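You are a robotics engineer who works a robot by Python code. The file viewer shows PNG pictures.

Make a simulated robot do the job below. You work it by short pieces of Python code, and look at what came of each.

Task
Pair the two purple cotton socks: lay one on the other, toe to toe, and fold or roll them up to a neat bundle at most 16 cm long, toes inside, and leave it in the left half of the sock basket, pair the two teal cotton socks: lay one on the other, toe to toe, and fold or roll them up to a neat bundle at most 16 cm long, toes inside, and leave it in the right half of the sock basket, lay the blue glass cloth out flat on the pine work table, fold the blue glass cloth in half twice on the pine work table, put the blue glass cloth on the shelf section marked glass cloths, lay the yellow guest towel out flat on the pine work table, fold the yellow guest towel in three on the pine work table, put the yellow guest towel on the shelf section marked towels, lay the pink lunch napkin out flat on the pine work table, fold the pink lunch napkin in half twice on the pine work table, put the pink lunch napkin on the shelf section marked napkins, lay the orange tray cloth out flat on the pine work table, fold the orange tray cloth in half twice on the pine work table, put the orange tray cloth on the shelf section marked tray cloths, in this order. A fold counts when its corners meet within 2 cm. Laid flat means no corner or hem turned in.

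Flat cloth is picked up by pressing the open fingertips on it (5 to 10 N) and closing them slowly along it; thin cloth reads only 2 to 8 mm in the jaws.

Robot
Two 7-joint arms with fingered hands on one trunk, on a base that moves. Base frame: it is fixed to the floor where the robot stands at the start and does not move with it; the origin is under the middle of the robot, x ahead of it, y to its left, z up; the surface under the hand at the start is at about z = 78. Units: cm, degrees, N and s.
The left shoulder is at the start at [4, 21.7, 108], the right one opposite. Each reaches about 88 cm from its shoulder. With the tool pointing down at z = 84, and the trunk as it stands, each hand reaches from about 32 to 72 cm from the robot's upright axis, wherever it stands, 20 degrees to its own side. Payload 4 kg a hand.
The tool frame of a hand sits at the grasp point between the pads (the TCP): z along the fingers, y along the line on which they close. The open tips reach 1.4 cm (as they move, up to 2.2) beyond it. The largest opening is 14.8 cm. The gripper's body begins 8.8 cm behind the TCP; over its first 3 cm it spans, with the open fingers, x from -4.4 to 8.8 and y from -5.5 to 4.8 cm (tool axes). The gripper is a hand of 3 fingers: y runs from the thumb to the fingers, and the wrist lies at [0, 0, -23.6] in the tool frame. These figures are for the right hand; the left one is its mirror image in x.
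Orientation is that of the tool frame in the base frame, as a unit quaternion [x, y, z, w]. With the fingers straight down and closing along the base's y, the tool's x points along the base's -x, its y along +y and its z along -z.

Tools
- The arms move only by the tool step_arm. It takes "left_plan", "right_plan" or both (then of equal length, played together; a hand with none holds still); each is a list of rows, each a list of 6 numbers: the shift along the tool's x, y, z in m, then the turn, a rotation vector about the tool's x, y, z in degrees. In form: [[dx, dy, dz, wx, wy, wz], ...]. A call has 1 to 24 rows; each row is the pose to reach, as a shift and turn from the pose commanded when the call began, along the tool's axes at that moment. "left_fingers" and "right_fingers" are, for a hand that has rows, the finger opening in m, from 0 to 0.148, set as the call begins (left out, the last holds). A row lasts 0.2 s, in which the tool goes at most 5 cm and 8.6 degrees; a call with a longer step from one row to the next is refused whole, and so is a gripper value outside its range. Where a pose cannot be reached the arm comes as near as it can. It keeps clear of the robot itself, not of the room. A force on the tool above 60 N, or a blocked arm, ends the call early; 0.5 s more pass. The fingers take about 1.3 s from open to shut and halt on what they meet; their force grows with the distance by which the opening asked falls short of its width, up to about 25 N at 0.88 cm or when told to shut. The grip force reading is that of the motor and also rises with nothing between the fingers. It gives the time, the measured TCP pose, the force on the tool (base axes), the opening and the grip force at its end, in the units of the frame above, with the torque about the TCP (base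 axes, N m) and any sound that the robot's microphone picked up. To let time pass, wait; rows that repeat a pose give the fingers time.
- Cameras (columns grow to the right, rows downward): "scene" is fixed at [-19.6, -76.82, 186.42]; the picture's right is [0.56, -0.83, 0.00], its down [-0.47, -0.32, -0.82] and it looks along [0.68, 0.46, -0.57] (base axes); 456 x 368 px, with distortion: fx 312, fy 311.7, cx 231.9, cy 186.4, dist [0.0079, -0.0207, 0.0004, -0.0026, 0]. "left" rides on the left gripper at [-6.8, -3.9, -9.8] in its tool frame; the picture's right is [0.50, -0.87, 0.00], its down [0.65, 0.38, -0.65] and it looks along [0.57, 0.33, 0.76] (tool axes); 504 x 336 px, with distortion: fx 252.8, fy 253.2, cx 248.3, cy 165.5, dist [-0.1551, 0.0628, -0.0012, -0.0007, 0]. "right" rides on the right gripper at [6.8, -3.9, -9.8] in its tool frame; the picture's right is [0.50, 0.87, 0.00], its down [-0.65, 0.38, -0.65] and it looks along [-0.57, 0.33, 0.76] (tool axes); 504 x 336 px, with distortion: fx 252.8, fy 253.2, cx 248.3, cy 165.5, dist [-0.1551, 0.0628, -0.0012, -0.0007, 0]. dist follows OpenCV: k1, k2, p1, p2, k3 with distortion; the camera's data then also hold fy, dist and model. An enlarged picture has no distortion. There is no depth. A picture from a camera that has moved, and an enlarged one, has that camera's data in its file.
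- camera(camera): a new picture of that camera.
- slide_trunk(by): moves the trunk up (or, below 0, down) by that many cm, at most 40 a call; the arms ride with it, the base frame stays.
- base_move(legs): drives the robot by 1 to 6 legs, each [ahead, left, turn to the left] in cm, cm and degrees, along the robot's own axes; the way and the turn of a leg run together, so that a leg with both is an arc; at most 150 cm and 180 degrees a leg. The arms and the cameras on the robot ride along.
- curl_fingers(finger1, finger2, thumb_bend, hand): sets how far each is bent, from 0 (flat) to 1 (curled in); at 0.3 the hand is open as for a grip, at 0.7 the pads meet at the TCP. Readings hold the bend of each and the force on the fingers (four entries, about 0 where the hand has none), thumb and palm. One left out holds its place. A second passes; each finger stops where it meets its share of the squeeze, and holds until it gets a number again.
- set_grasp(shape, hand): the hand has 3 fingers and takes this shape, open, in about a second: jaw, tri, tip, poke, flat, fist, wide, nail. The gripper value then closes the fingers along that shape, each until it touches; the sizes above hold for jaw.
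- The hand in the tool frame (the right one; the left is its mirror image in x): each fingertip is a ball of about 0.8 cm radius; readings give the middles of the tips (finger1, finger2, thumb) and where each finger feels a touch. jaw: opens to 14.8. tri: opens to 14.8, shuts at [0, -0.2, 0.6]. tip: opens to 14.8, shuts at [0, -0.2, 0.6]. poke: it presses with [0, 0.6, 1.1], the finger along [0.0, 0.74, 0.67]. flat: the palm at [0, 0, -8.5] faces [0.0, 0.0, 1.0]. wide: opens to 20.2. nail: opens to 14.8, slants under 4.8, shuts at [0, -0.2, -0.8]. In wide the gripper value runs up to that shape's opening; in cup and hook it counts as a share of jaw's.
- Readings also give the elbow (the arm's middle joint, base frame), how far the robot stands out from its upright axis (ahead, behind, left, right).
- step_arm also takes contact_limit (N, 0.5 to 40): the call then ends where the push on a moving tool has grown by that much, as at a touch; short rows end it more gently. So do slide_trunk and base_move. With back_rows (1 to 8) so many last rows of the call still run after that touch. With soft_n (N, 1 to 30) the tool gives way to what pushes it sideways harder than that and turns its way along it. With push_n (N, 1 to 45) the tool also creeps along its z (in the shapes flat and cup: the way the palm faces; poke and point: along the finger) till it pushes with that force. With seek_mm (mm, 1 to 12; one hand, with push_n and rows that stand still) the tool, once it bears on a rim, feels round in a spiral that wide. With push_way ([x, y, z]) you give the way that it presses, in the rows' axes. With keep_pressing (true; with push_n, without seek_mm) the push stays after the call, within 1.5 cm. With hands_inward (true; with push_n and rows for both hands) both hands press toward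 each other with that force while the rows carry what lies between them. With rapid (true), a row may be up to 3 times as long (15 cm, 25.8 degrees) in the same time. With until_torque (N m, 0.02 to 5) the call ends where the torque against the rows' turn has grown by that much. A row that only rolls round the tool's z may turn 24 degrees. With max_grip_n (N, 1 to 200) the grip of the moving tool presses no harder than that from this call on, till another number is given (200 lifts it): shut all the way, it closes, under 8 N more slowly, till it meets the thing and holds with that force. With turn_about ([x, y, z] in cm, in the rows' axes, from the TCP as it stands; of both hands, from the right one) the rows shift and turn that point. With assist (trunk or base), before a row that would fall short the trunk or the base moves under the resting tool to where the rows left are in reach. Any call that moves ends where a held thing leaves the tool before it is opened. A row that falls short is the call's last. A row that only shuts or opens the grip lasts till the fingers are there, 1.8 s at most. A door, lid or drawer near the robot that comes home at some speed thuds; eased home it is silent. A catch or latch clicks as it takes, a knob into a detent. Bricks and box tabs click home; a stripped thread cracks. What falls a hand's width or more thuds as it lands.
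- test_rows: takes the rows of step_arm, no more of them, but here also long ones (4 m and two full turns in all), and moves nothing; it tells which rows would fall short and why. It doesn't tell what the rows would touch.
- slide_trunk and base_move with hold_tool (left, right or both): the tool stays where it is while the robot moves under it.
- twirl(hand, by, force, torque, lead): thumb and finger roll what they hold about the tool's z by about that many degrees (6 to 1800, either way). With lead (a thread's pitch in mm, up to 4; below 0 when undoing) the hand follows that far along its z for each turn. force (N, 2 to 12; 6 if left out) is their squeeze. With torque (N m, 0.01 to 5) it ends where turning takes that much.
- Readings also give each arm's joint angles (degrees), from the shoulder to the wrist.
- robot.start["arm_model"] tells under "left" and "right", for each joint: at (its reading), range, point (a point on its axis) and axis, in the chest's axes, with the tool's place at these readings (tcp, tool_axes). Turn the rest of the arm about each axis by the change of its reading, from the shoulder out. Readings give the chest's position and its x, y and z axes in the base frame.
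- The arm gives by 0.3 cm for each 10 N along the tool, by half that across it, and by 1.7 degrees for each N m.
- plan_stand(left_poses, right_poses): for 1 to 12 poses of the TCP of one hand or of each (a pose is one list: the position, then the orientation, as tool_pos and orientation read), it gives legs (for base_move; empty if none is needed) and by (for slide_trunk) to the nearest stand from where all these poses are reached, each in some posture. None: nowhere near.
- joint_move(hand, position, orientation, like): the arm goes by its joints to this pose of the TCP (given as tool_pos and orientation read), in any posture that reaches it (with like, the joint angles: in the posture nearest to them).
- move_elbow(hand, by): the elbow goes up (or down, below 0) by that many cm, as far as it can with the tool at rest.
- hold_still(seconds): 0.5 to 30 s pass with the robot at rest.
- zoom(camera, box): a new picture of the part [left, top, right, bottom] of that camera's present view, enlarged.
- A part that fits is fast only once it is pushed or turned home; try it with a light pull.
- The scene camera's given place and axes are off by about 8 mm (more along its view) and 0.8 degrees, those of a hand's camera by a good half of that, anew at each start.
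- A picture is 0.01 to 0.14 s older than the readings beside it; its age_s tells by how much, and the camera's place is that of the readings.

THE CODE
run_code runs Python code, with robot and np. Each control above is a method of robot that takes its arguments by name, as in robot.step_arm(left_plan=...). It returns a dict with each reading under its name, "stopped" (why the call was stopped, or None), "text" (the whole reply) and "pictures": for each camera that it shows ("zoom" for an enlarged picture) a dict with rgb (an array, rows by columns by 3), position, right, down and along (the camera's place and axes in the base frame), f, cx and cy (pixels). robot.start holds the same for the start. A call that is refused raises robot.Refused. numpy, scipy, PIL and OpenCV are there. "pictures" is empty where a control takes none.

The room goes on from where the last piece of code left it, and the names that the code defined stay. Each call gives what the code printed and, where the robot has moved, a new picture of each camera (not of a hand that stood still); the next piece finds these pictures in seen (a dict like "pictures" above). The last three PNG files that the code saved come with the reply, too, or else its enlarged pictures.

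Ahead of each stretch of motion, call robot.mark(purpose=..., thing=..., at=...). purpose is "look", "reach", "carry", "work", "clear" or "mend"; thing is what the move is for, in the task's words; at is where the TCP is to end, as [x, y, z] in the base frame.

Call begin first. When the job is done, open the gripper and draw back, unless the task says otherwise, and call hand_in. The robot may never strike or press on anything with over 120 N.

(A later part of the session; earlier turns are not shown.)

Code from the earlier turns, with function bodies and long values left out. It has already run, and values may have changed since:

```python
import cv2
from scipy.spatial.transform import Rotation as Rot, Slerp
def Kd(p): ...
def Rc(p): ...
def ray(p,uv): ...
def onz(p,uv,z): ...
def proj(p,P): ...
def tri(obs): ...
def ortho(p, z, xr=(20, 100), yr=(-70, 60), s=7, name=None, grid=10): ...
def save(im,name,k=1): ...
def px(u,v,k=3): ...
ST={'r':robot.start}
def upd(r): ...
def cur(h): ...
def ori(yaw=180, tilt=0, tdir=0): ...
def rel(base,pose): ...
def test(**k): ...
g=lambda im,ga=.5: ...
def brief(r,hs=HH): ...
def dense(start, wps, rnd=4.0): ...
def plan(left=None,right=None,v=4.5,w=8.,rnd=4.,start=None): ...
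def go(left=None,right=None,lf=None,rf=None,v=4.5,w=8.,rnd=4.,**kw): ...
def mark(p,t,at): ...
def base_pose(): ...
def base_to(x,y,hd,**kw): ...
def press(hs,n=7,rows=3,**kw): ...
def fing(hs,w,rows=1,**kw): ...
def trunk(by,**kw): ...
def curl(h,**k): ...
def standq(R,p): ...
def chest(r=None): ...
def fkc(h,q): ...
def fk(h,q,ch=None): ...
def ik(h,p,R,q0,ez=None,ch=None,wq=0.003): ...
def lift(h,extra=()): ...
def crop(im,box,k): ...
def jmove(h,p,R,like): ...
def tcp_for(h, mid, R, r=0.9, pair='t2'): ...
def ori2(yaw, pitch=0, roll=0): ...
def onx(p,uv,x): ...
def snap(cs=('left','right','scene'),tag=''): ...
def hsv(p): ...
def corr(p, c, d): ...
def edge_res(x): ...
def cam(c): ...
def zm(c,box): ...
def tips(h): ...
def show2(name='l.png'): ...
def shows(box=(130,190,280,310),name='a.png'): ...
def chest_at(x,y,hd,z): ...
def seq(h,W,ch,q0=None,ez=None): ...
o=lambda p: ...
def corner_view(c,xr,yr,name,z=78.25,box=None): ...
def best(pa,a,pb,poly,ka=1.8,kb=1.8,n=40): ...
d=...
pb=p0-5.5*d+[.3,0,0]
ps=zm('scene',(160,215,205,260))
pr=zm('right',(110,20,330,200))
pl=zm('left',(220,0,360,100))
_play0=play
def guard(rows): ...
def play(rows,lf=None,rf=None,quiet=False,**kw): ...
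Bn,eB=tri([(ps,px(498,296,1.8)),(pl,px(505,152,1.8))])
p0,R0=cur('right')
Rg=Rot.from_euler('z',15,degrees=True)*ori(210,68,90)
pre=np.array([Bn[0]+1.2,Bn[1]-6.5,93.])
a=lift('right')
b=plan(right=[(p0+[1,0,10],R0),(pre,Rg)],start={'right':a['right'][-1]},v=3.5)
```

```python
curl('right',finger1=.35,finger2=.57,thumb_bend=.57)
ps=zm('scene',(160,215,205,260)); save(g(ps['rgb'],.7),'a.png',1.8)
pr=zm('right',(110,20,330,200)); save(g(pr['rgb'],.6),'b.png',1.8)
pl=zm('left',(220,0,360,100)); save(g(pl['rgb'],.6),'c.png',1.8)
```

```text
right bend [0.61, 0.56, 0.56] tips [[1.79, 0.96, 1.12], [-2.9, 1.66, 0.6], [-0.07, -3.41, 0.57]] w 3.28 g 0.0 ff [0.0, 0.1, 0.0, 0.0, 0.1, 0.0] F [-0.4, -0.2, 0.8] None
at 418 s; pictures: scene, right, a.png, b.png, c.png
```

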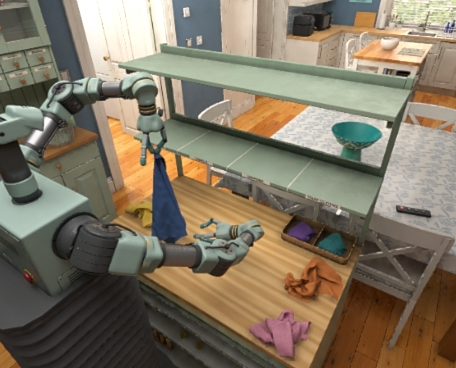

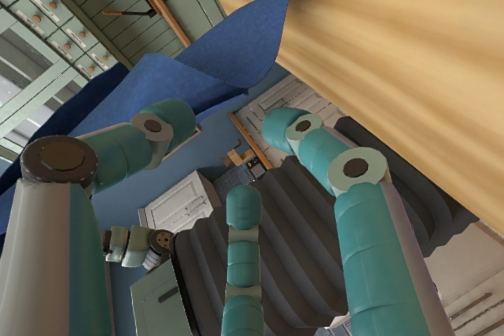

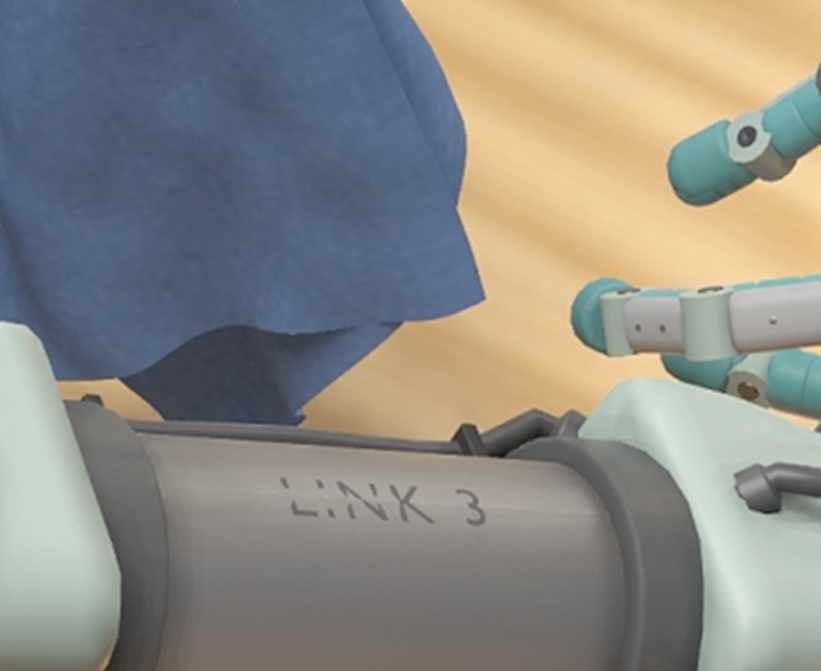

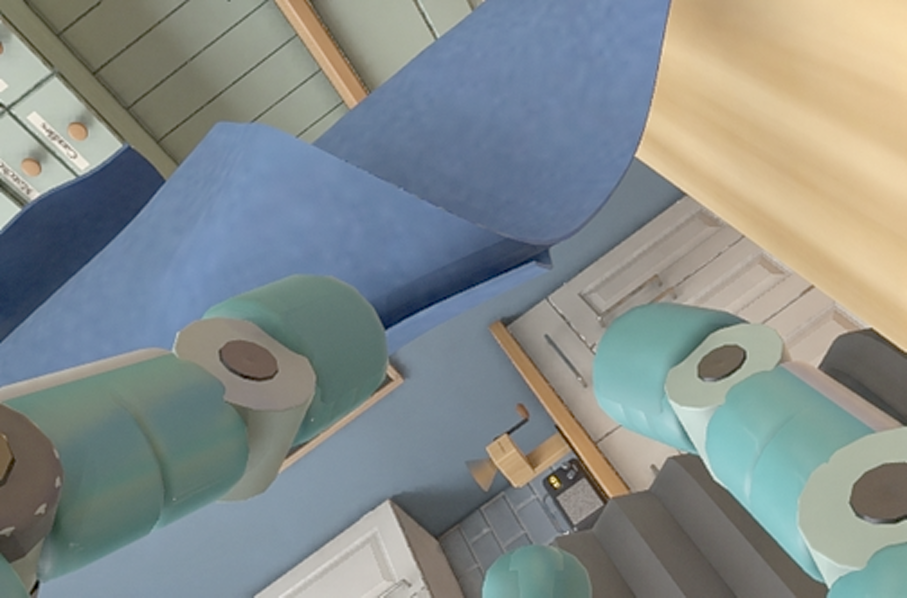

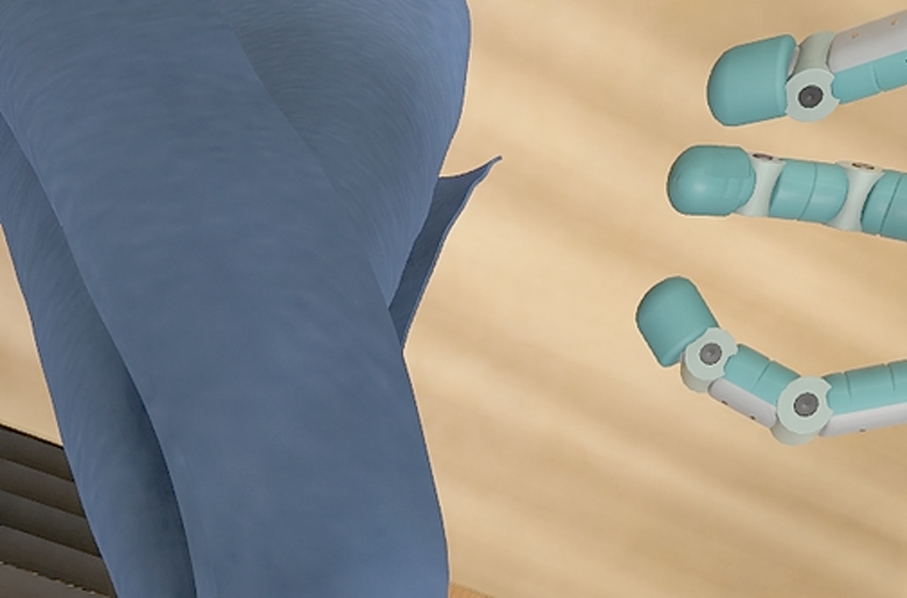

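```python
Bn,eB=tri([(ps,px(484,298,1.8)),(pl,px(500,157,1.8)),(pr,px(536,263,1.8))]); print(Bn,eB)
Gn=Bn+2.1*np.array([-.62,.75,-.2])+2.1*np.array([.08,.26,.96])
Rg=Rot.from_euler('z',20,degrees=True)*ori(210,68,90)
pt=tcp_for('right',Gn,Rg,r=.9,pair='t2'); dirg=np.array([np.cos(np.radians(122)),np.sin(np.radians(122)),0])
print(Gn,pt)
Wg=[(pt-5.5*dirg+[0,0,.3],Rg),(pt,Rg)]
r=test(right=Wg)
if max(eB)<.4 and 'every row is in reach' in r['text']:
    mark('mend','blue glass cloth',pt)
    go(right=Wg,v=2,rnd=1.5)
    print(tips('right'),ST['r']['right_bend'])
    ps=zm('scene',(160,215,205,260)); save(g(ps['rgb'],.7),'a.png',1.8)
    pr=zm('right',(110,20,330,200)); save(g(pr['rgb'],.6),'b.png',1.8)
    pl=zm('left',(220,0,360,100)); save(g(pl['rgb'],.6),'c.png',1.8)
```

```text
[52.   -3.94 90.88] [0.030906757970002693, 0.027624103364607317, 0.013941703713592829]
[50.87 -1.82 92.47] [51.08 -2.41 92.24]
every row is in reach
right fingertips at the last pose, as now bent (base frame): [[51.0, -2.1, 89.8], [47.9, -2.3, 93.4], [53.4, -0.2, 93.4]]
R p [50.98, -2.33, 91.98] F [0.6, -0.1, 0.2] w 7.92 g 0.1 q [50, 24, -64, 52, -82, 95, -72] el [33, -31, 111]
[[51.73 -4.44 85.03]
 [47.86 -2.19 93.31]
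 [53.32 -0.21 93.4 ]] [0.35, 0.56, 0.56]
at 422 s; pictures: scene, right, a.png, b.png, c.png
```

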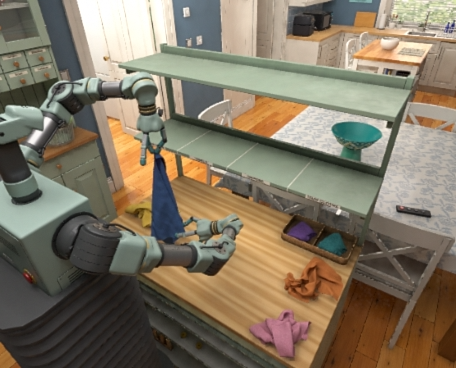

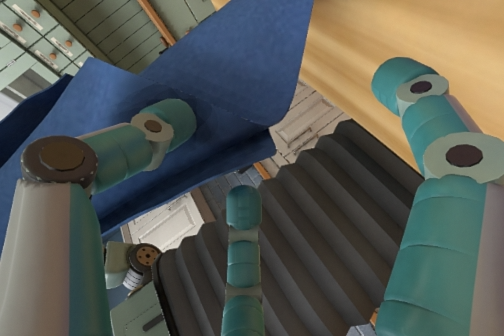

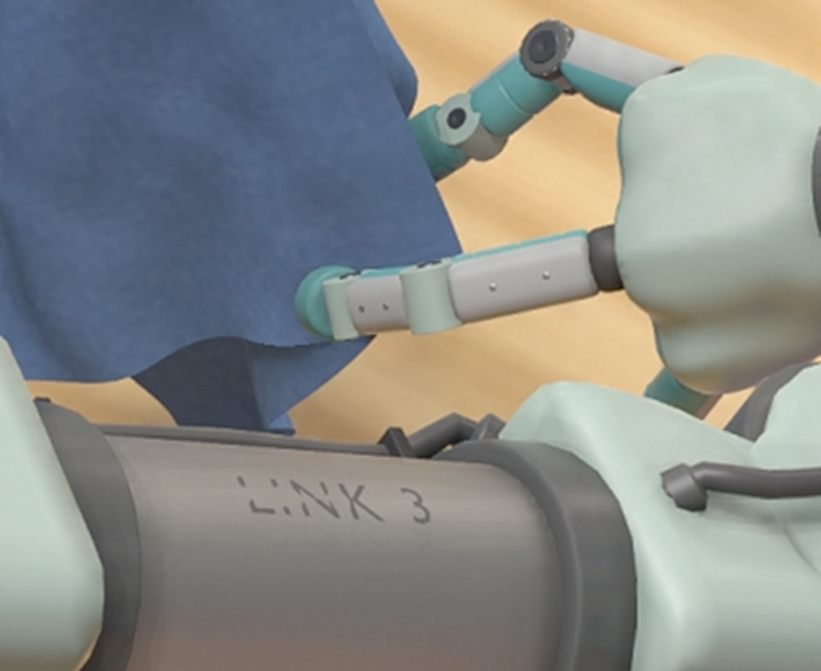

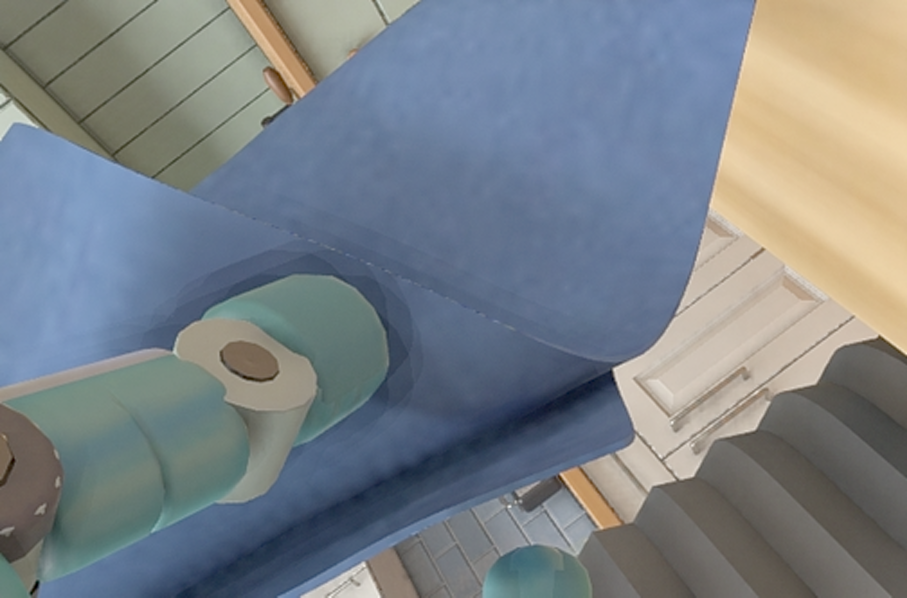

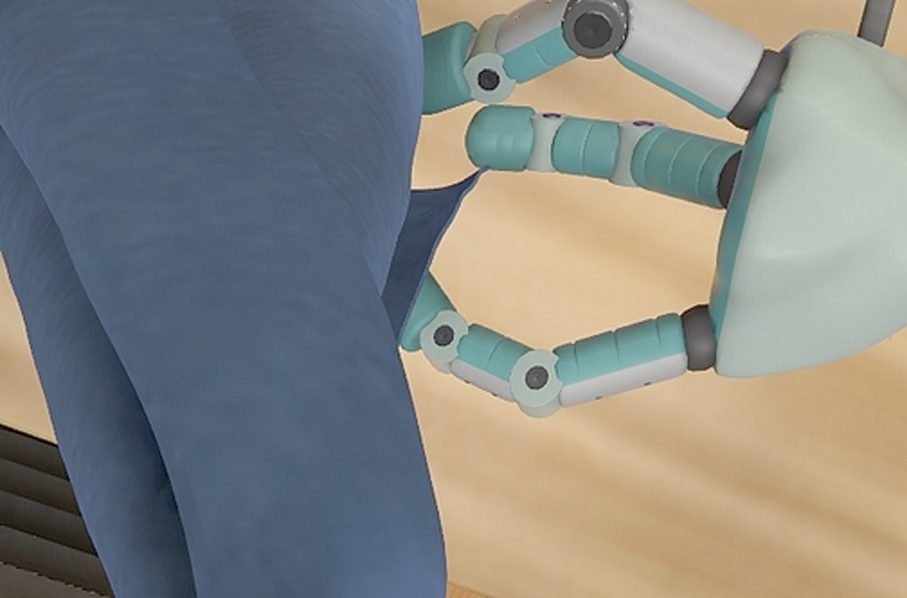

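```python
curl('right',finger2=.76,thumb_bend=.76)
ps=zm('scene',(160,215,205,260)); save(g(ps['rgb'],.7),'a.png',1.8)
pr=zm('right',(130,40,350,220)); save(g(pr['rgb'],.6),'b.png',1.8)
pl=zm('left',(220,0,360,100)); save(g(pl['rgb'],.6),'c.png',1.8)
print(tips('right'))
```

```text
right bend [0.35, 0.68, 0.72] tips [[6.3, 3.65, 0.56], [-0.97, 0.88, 0.42], [-0.07, -0.42, 0.24]] w 5.96 g 0.1 ff [0.0, 0.0, 0.0, 0.0, 0.0, 0.0] F [-0.6, 1.2, 0.7] None
[[51.75 -4.41 85.03]
 [49.64 -2.22 92.19]
 [51.2  -1.88 92.14]]
at 425 s; pictures: scene, right, a.png, b.png, c.png
```

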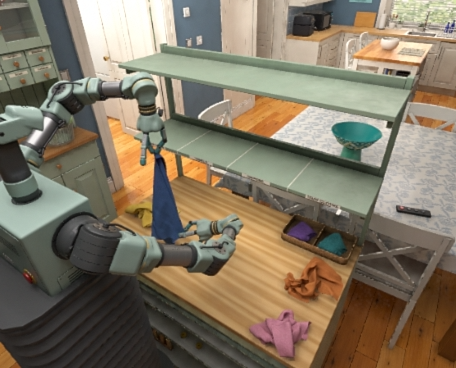

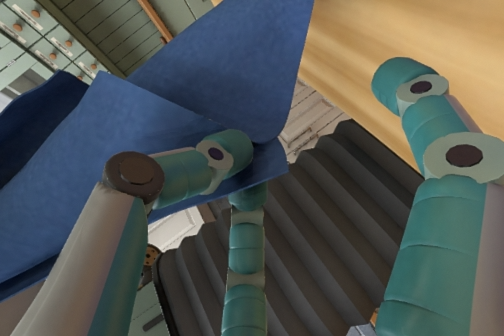

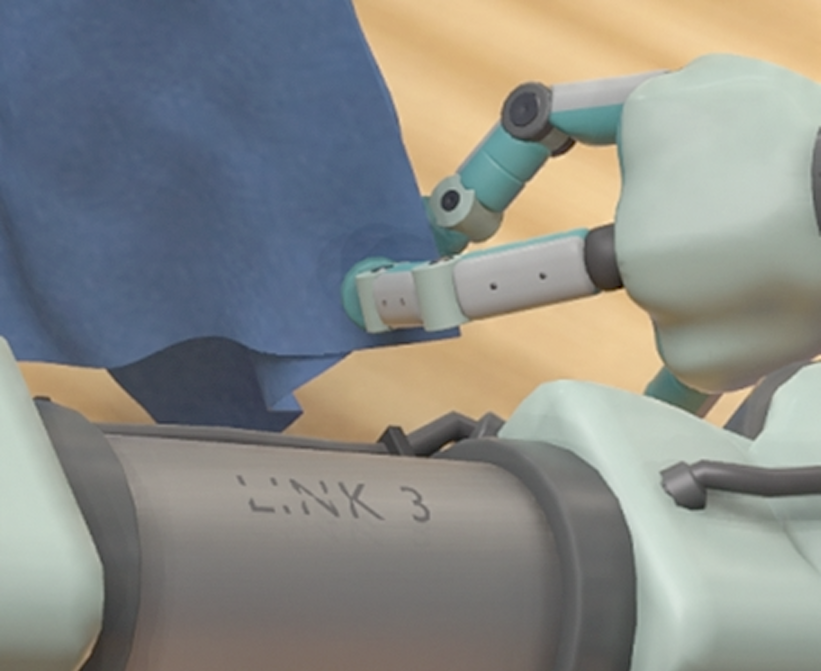

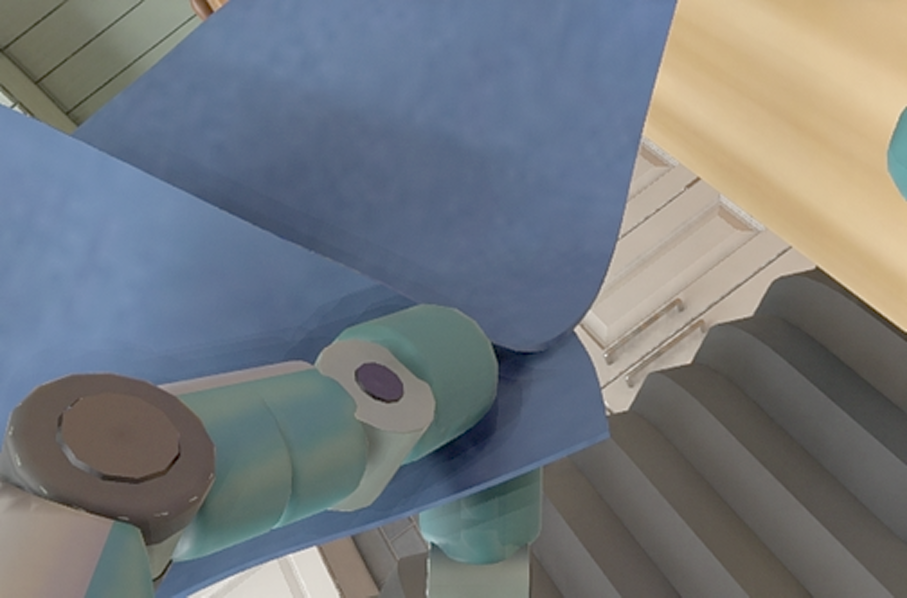

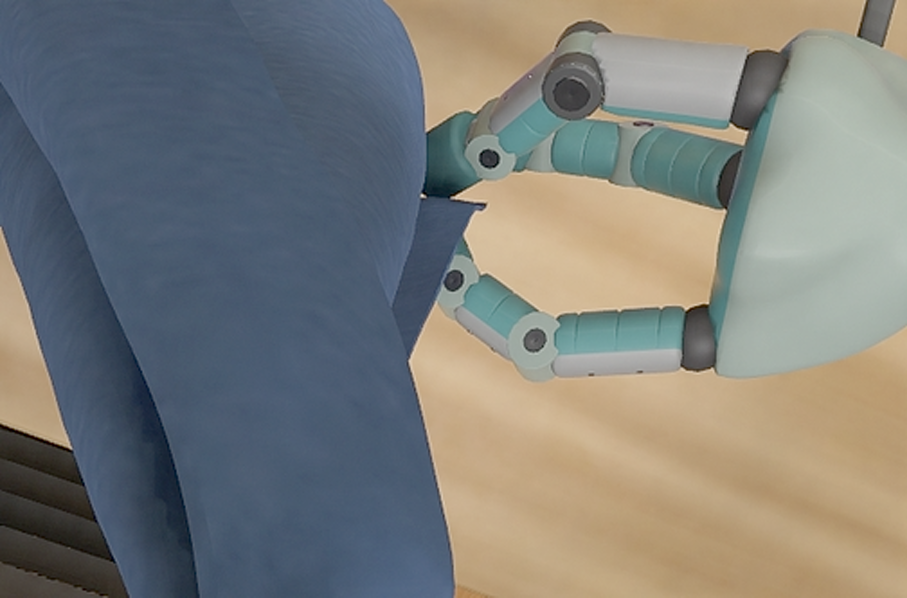

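```python
def trap(n,k=3):
    sp=np.ones(n)
    for i in range(k): sp[i]=sp[-1-i]=(i+1)/(k+1)
    return np.cumsum(sp)/sp.sum()
def pmid(h,pair):
    t=np.array(ST['r'][h+'_fingertips']); i={'t1':(0,2),'t2':(1,2),'12':(0,1)}[pair]; return (t[i[0]]+t[i[1]])/2
pL,RL=cur('left'); pR,RR=cur('right'); mL=pmid('left','t1'); mR=pmid('right','t2')
aL=pL+RL.apply(mL); aR=pR+RR.apply(mR); print(aL,aR,np.linalg.norm(aL-aR))
eL=np.array([38.,13.3,124.3]); v0=aR-aL; L0=np.linalg.norm(v0); u0=v0/L0; u1=np.array([0,-1.,0]); ang=np.arccos(u0@u1)
sl=Slerp([0,1],Rot.concatenate([RR,ori(210)]))
rowsL=[];rowsR=[]
for s in trap(24,2):
    cL=aL+(eL-aL)*s; u=(np.sin((1-s)*ang)*u0+np.sin(s*ang)*u1)/np.sin(ang)
    Ls=L0+(37.6-L0)*s-1.8*np.sin(np.pi*s)**.7
    R1=ori(140+150*s); R2=sl(s)
    rowsL.append((cL-R1.apply(mL),R1)); rowsR.append((cL+u*Ls-R2.apply(mR),R2))
r=test(left=rowsL,right=rowsR)
if r['text'].count('every row is in reach')>=1 and 'short' not in r['text']:
    mark('mend','blue glass cloth',rowsR[-1][0])
    play({'left':rowsL,'right':rowsR})
    shows((90,140,230,290),'a.png')
```

```text
[ 50.26   5.7  130.09] [50.42 -2.05 92.17] 38.70773652420539
every row is in reach
left fingertips at the last pose, as now bent (base frame): [[37.7, 12.6, 124.4], [47.4, 12.0, 124.9], [38.0, 14.1, 124.5]]
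right fingertips at the last pose, as now bent (base frame): [[38.7, -32.1, 124.1], [37.4, -24.5, 124.3], [39.0, -24.7, 124.4]]
L p [38.22, 13.44, 124.89] F [-0.2, -0.9, -0.1] w 0.05 g 0.1 q [110, 32, -80, 121, -107, 123, 159] el [36, 41, 143]
R p [38.63, -24.8, 124.61] F [0.6, 0.4, 0.0] w 5.96 g 0.1 q [105, 57, -74, 123, -119, 139, -12] el [27, -49, 139]
at 430 s; pictures: scene, right, left, a.png
```

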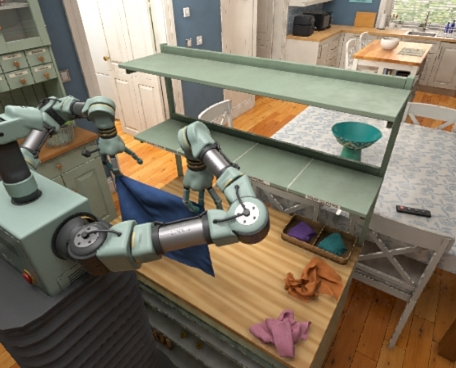

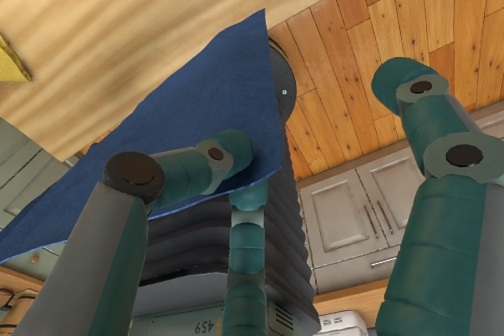

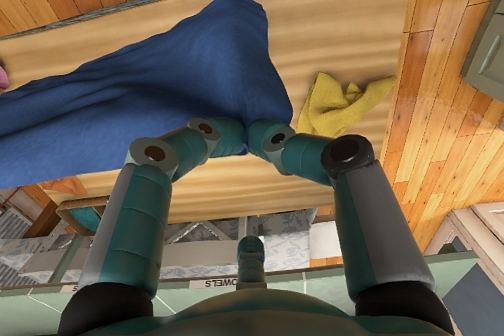

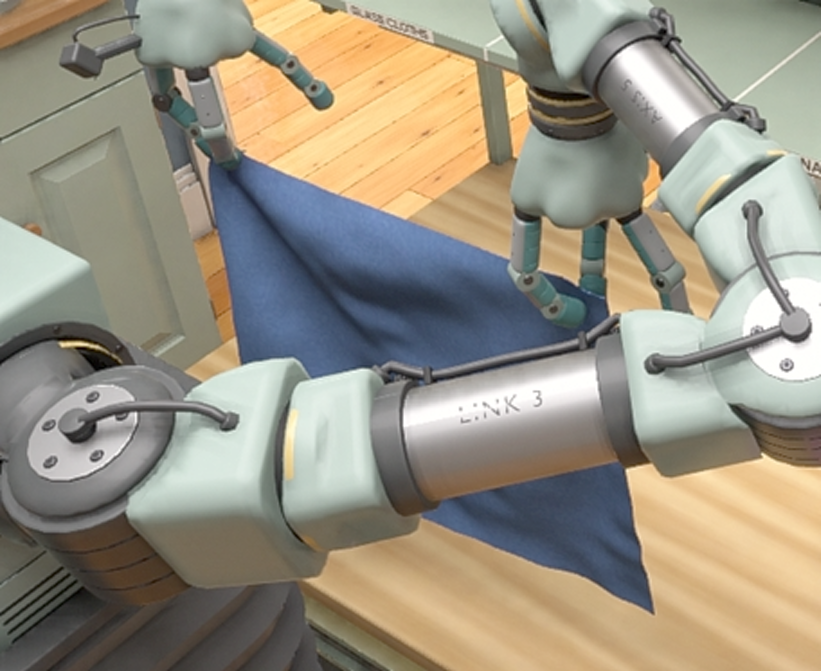

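```python
mark('mend','blue glass cloth',(38.6,-24.8,112.5))
trunk(-12.3)
print(cur('left')[0],cur('right')[0])
ps=zm('scene',(100,170,230,310)); save(g(ps['rgb'],.7),'a.png',1.8)
pr=cam('right'); save(g(pr['rgb'],.55),'b.png',2)
pl=cam('left'); save(g(pl['rgb'],.55),'c.png',2)
```

```text
chest [2.1, 1.88, 119.22] None
[ 38.06  13.44 112.58] [ 38.56 -24.79 112.6 ]
at 433 s; pictures: scene, right, left, a.png, b.png, c.png
```

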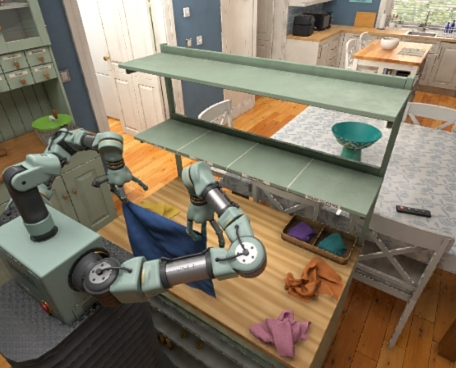

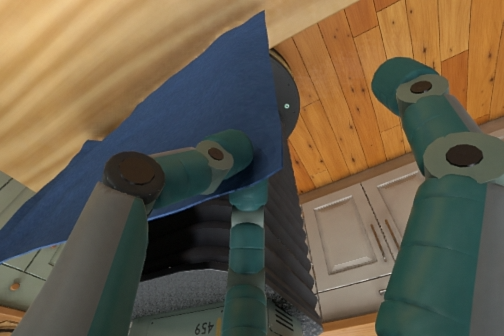

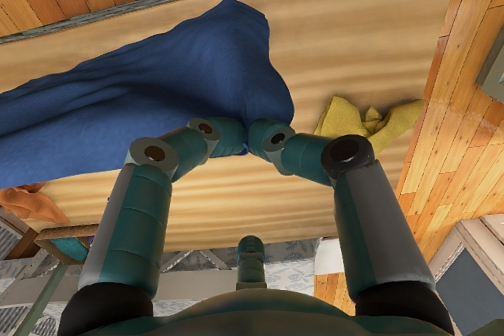

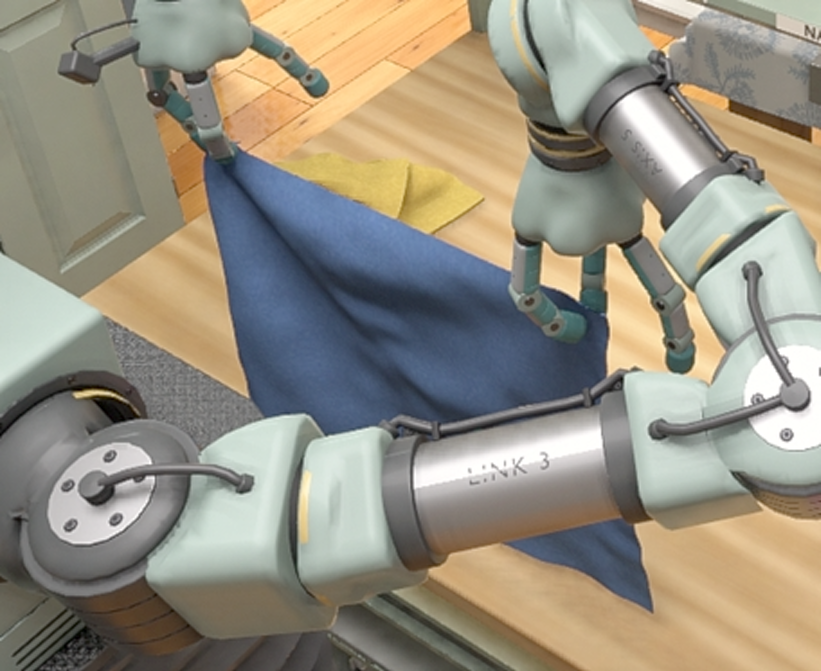

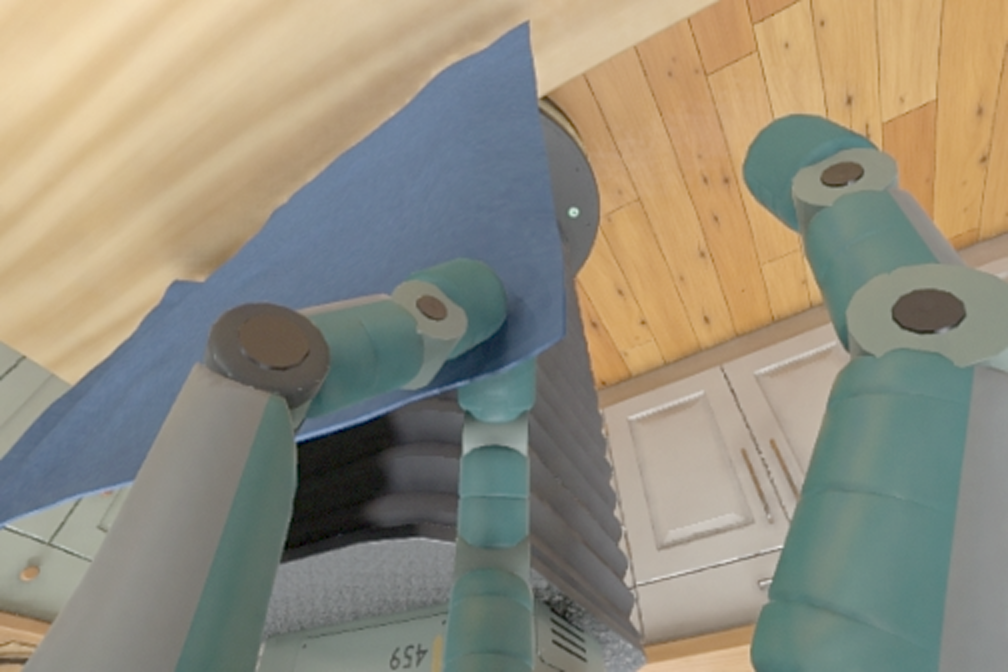

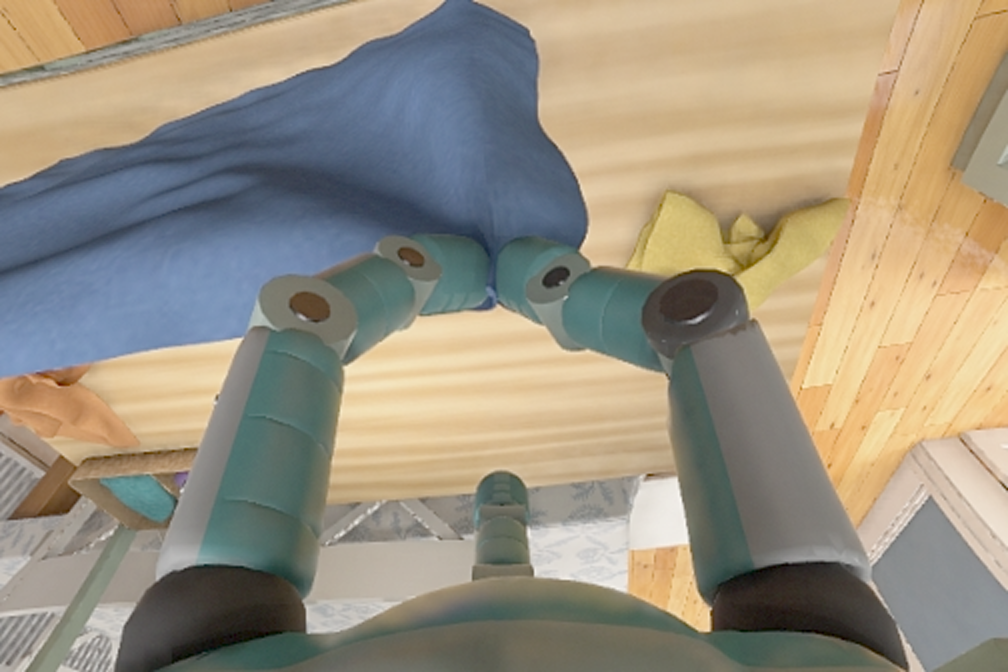

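```python
for b_ in [(530,35),(470,0),(540,110),(585,220)]:
    print(b_,tri([(pr,px(175,282,2)),(pl,px(*b_,2))]))
print('C',tri([(pr,px(528,20,2)),(ps,px(652,612,1.8))]))
rr=ray(pr,px(175,282,2))[0]
for zz in (78.3,79,80,81,82): X=pr['position']+rr*(zz-pr['position'][2])/rr[2]; print(X,proj(pl,X[None])*2)
z=zm('right',(60,110,130,170)); save(g(z['rgb'],.5),'a.png',1.6)
z=zm('left',(190,0,320,130)); save(g(z['rgb'],.5),'b.png',1.6)
```

```text
(530, 35) (array([37.34, 16.  , 79.18]), [0.7555768946625578, 0.7555768946625683])
(470, 0) (array([35.86, 12.62, 81.62]), [1.3410355100058013, 1.3410355100058169])
(540, 110) (array([39.94, 14.7 , 82.36]), [3.3179159664868387, 3.3179159664868245])
(585, 220) (array([42.96, 13.79, 88.36]), [7.472259708454817, 7.472259708454818])
C (array([ 38.95, -28.12,  80.2 ]), [0.14392485049364154, 0.1439248504936405])
[36.49 16.52 78.3 ] [[529.41  10.95]]
[36.63 15.79 79.  ] [[520.87  15.78]]
[36.82 14.75 80.  ] [[508.32  22.9 ]]
[37.01 13.72 81.  ] [[495.34  30.32]]
[37.21 12.68 82.  ] [[481.92  38.05]]
at 433 s; pictures: a.png, b.png
```

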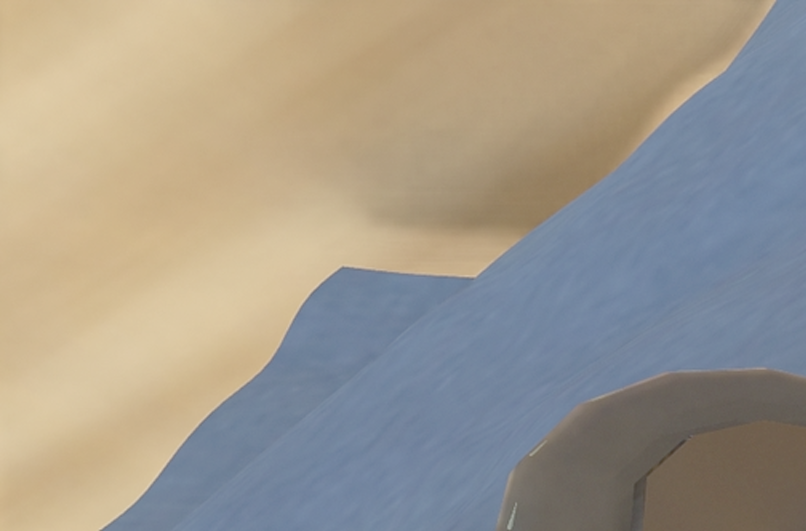

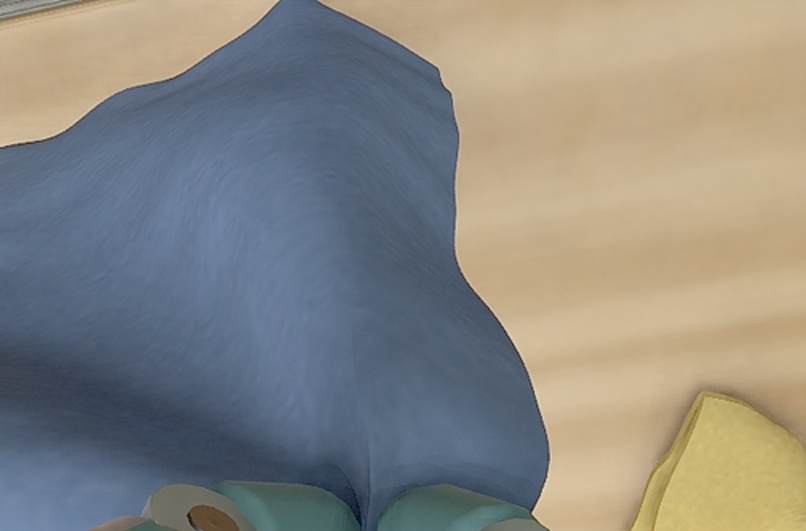

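```python
def wp(h,pair,pts):
    m=pmid(h,pair); return [(np.array(p_,float)-R_.apply(m),R_) for p_,R_ in pts]
WL=wp('left','t1',[((44,13.5,108.5),ori2(293,4)),((58.5,13.5,95),ori2(296,14)),((72.5,13.3,80.2),ori2(298,22))])
WR=wp('right','t2',[((44,-24.6,108),ori2(210,4)),((58,-24.6,94.5),ori2(210,14)),((71.5,-24.6,80.3),ori2(210,24))])
rows=plan(left=WL,right=WR,v=3.2); guard(rows)
r=test(left=WL,right=WR)
if 'every row is in reach' in r['text']:
    mark('mend','blue glass cloth',WR[-1][0])
    play(rows)
    shows((110,180,270,310),'a.png')
```

```text
every row is in reach
left fingertips at the last pose, as now bent (base frame): [[72.7, 12.4, 80.1], [81.4, 13.1, 84.2], [72.7, 13.9, 80.2]]
right fingertips at the last pose, as now bent (base frame): [[72.1, -32.0, 79.8], [70.8, -24.4, 79.5], [72.2, -24.6, 80.2]]
L p [72.87, 13.5, 80.54] F [-0.5, 0.1, -0.1] w 0.06 g 0.0 q [73, 11, -87, 49, -138, 72, 141] el [40, 28, 109]
R p [71.86, -24.81, 80.34] F [0.6, -0.4, -0.4] w 5.96 g 0.0 q [66, 31, -74, 60, -142, 73, -18] el [37, -35, 107]
at 437 s; pictures: scene, right, left, a.png
```

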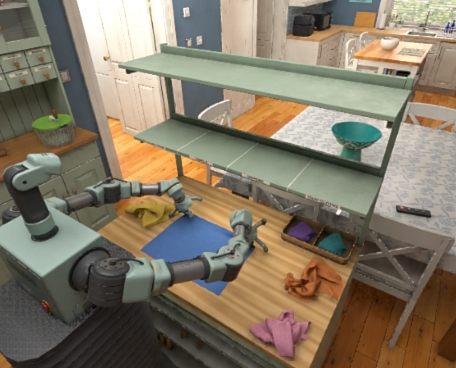

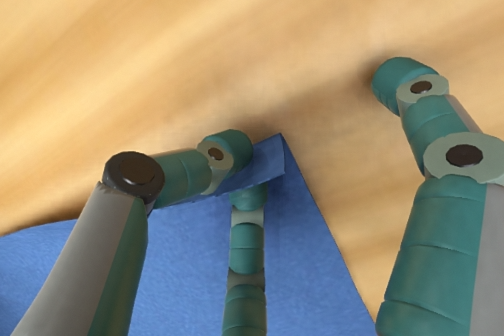

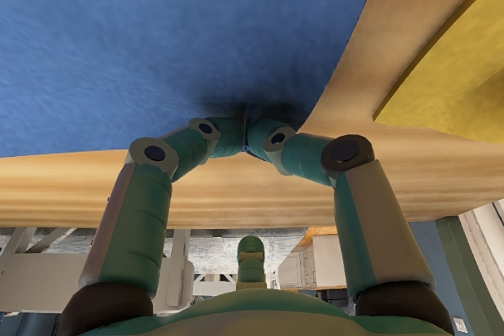

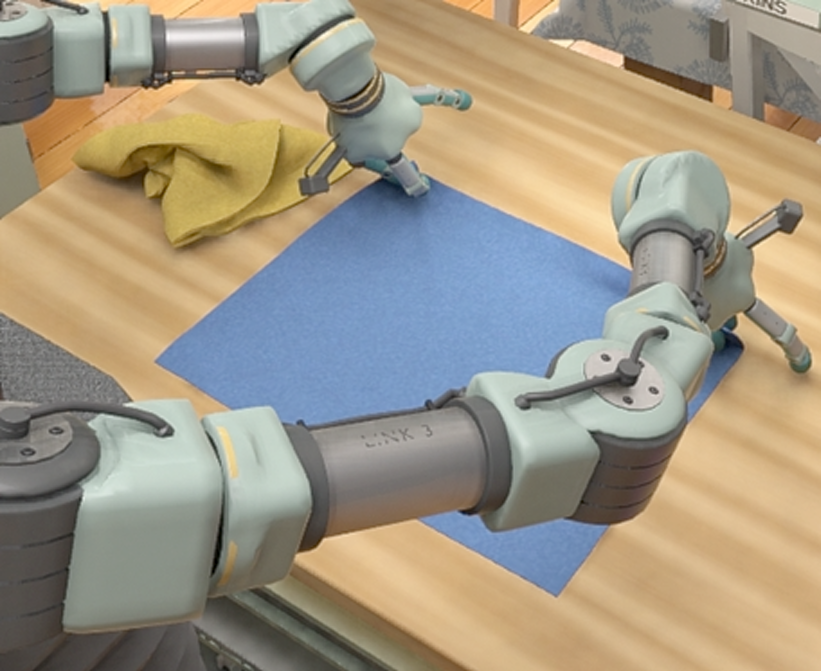

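```python
mark('clear','blue glass cloth',(56,-25,88))
curl('right',finger1=.2,thumb_bend=.55)
curl('left',finger1=.2,finger2=.55,thumb_bend=.55)
pL,RL=cur('left'); pR,RR=cur('right')
WL=[(pL+[1,.3,2.0],RL),(pL+[0,1,7],ori2(280,12)),(np.array([63,15.5,90.]),ori2(215,4)),(np.array([56,16.5,88.]),ori(150))]
WR=[(pR+[3,0,.5],RR),(pR+[1,0,6],ori2(210,18)),(np.array([63,-26,90.]),ori2(210,8)),(np.array([56,-26.5,88.]),ori(210))]
go(left=WL,right=WR,rnd=2)
ps=shows((110,180,270,310),'a.png')
ortho(ps,78.2,(34,80),(-34,24),14,name='b.png',grid=5)
pl=cam('left'); pr=cam('right')
a_=ortho(pl,78.2,(34,80),(-34,24),14,grid=5)[0]; b_=ortho(pr,78.2,(34,80),(-34,24),14,grid=5)[0]
save(g(np.hstack([a_[:,:406],b_[:,406:]]),.8),'c.png')
```

```text
right bend [0.2, 0.76, 0.56] tips [[8.09, 4.6, 0.12], [0.24, -0.17, -0.11], [0.06, -3.48, 0.62]] w 10.02 g 0.1 ff [0.0, 0.0, 0.0, 0.1, 0.0, 0.0] F [-0.7, -0.3, 0.0] None
left bend [0.53, 0.43, 0.55] tips [[-3.08, 1.9, 1.19], [4.84, 2.74, 1.18], [-0.02, -3.53, 0.54]] w 4.81 g 2.7 ff [4.4, 0.0, 0.1, 0.0, 0.0, 0.0] F [2.6, 2.2, 5.0] None
L p [55.94, 16.42, 87.85] F [0.3, -0.4, -0.5] w 10.11 g 0.0 q [92, 27, -107, 88, -114, 88, 4] el [39, 38, 120]
R p [55.92, -26.37, 87.9] F [-0.2, 0.1, -0.1] w 10.05 g 0.2 q [76, 45, -82, 89, -134, 107, -20] el [33, -43, 113]
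at 445 s; pictures: scene, right, left, a.png, b.png, c.png
```

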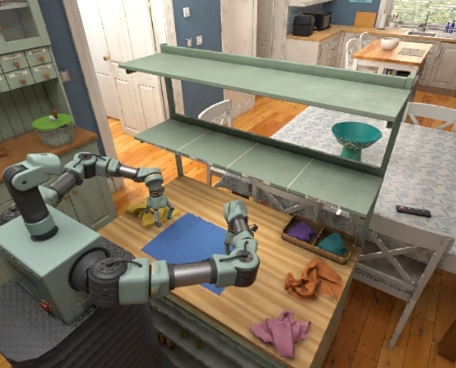

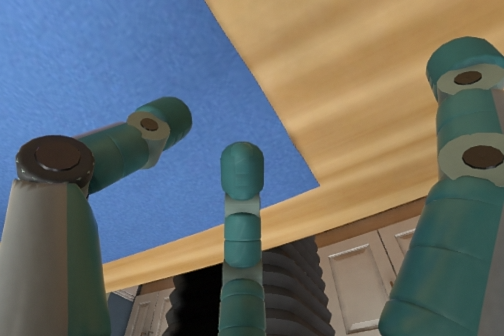

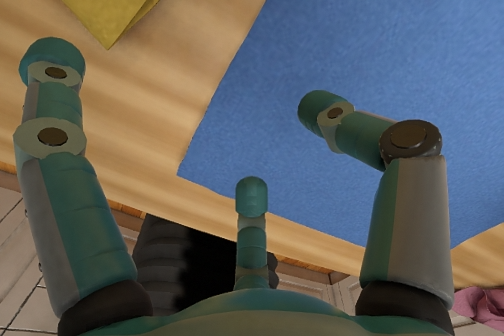

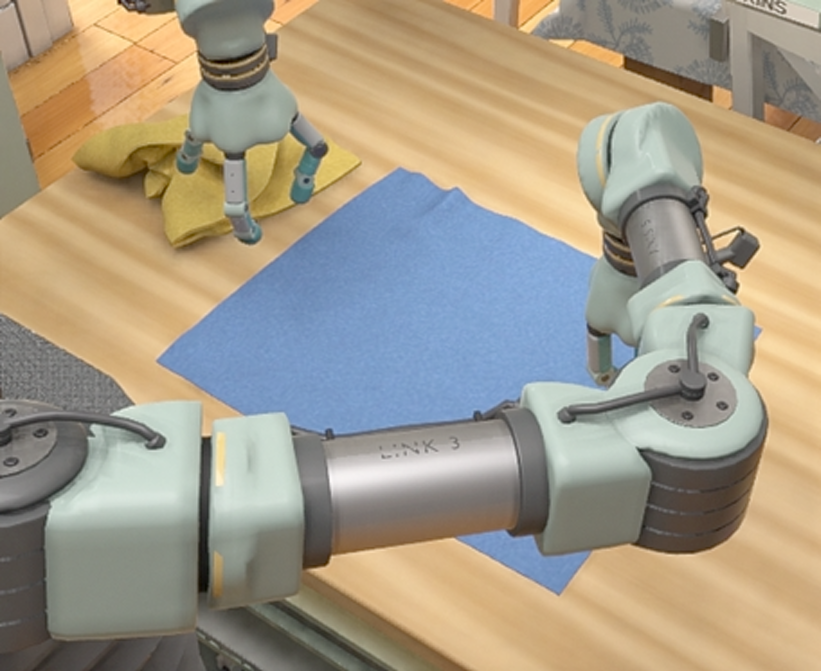

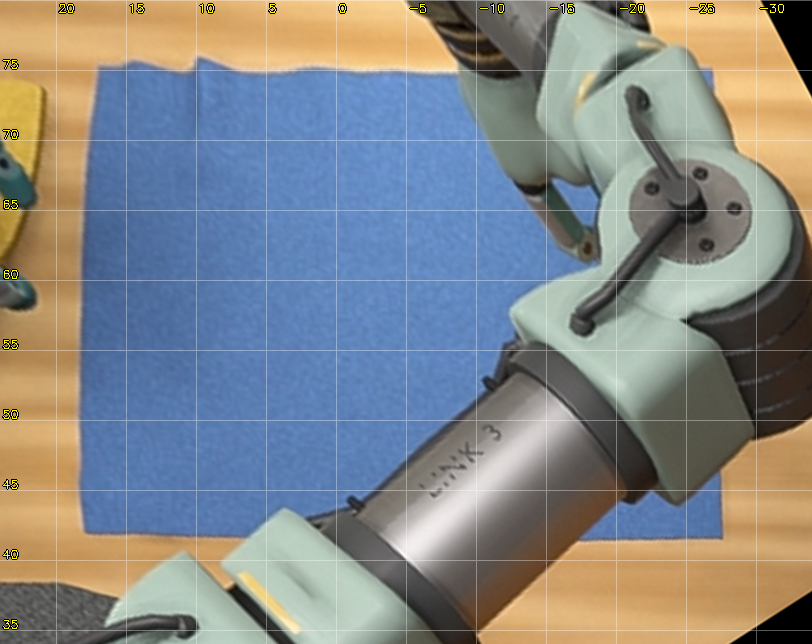

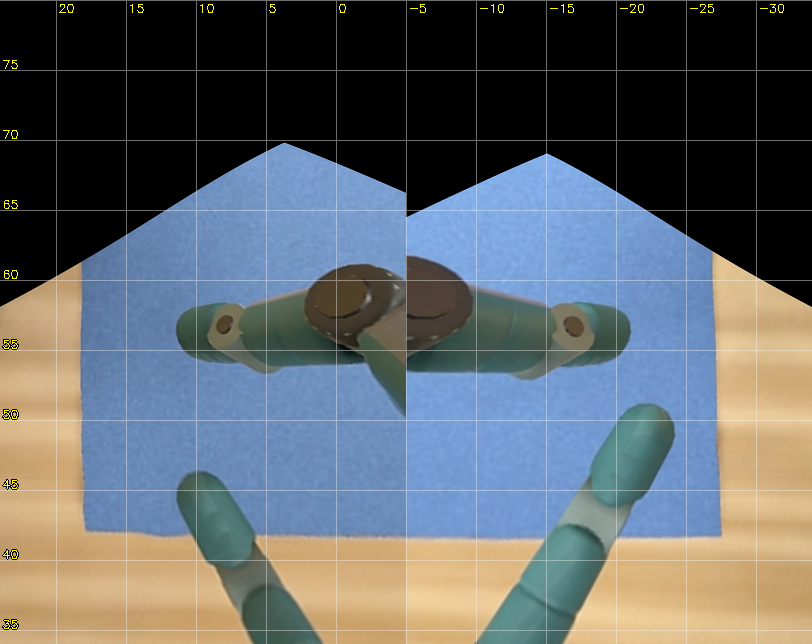

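```python
def spot(c,X,half=2.5,z=78.2,pad=1.3,s=80):
    X=np.array(list(X)+[z])[:3]; pc=cam(c)
    uv=proj(pc,np.array([[X[0]+a_*half,X[1]+b_*half,X[2]] for a_ in (-1,1) for b_ in (-1,1)])); c0=uv.mean(0); hw=max(np.abs(uv-c0).max()*pad,12)
    H_,W_=pc['rgb'].shape[:2]
    pz=zm(c,(max(0,c0[0]-hw),max(0,c0[1]-hw),min(W_,c0[0]+hw),min(H_,c0[1]+hw)))
    x0,y0=round(X[0]),round(X[1])
    im=ortho(pz,X[2],(x0-half,x0+half),(y0-half,y0+half),s,grid=1)[0]; return g(im,.75)
save(np.vstack([np.hstack([spot('scene',(75.3,17)),spot('scene',(75.1,-26.9))]),np.hstack([spot('scene',(42,18)),spot('scene',(41.6,-27.5))])]),'a.png')
save(np.hstack([spot('left',(42,17)),spot('right',(41.6,-26.5))]),'b.png')
```

```text
at 445 s; pictures: a.png, b.png
```

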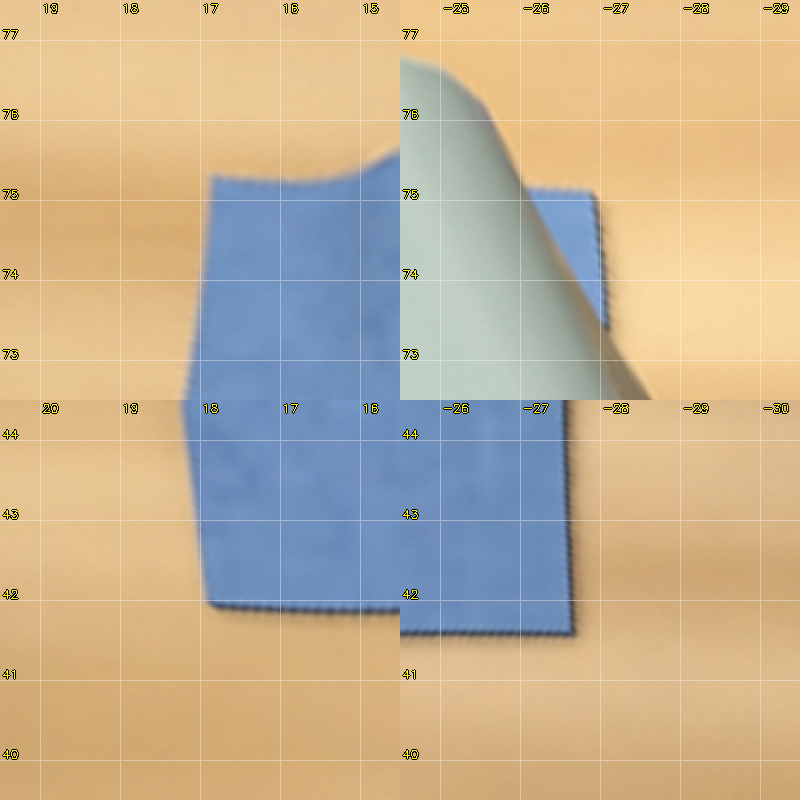

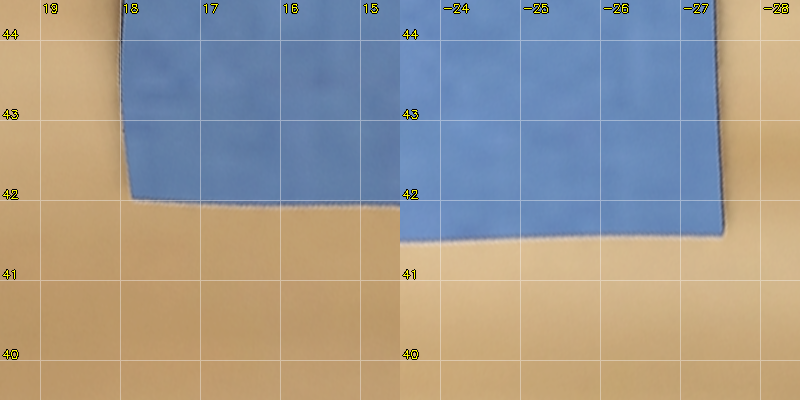

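```python
pz=zm('scene',(120,192,180,232)); im=pz['rgb'].copy()
for zz in (78.2,79,80,81,82):
    for yy in (26.6,28.3):
        u,v=proj(pz,np.array([[58.6,yy,zz]]))[0]; cv2.circle(im,(int(u),int(v)),2,(255,0,0) if yy<27 else (0,0,255),-1)
save(g(im,.75),'a.png',2)
pl=zm('left',(0,0,200,130)); im=pl['rgb'].copy()
for zz in (78.2,79,80,81,82):
    for yy in (26.6,28.3):
        u,v=proj(pl,np.array([[58.6,yy,zz]]))[0]; cv2.circle(im,(int(u),int(v)),2,(255,0,0) if yy<27 else (0,0,255),-1)
save(g(im,.7),'b.png',2)
```

```text
at 445 s; pictures: a.png, b.png
```

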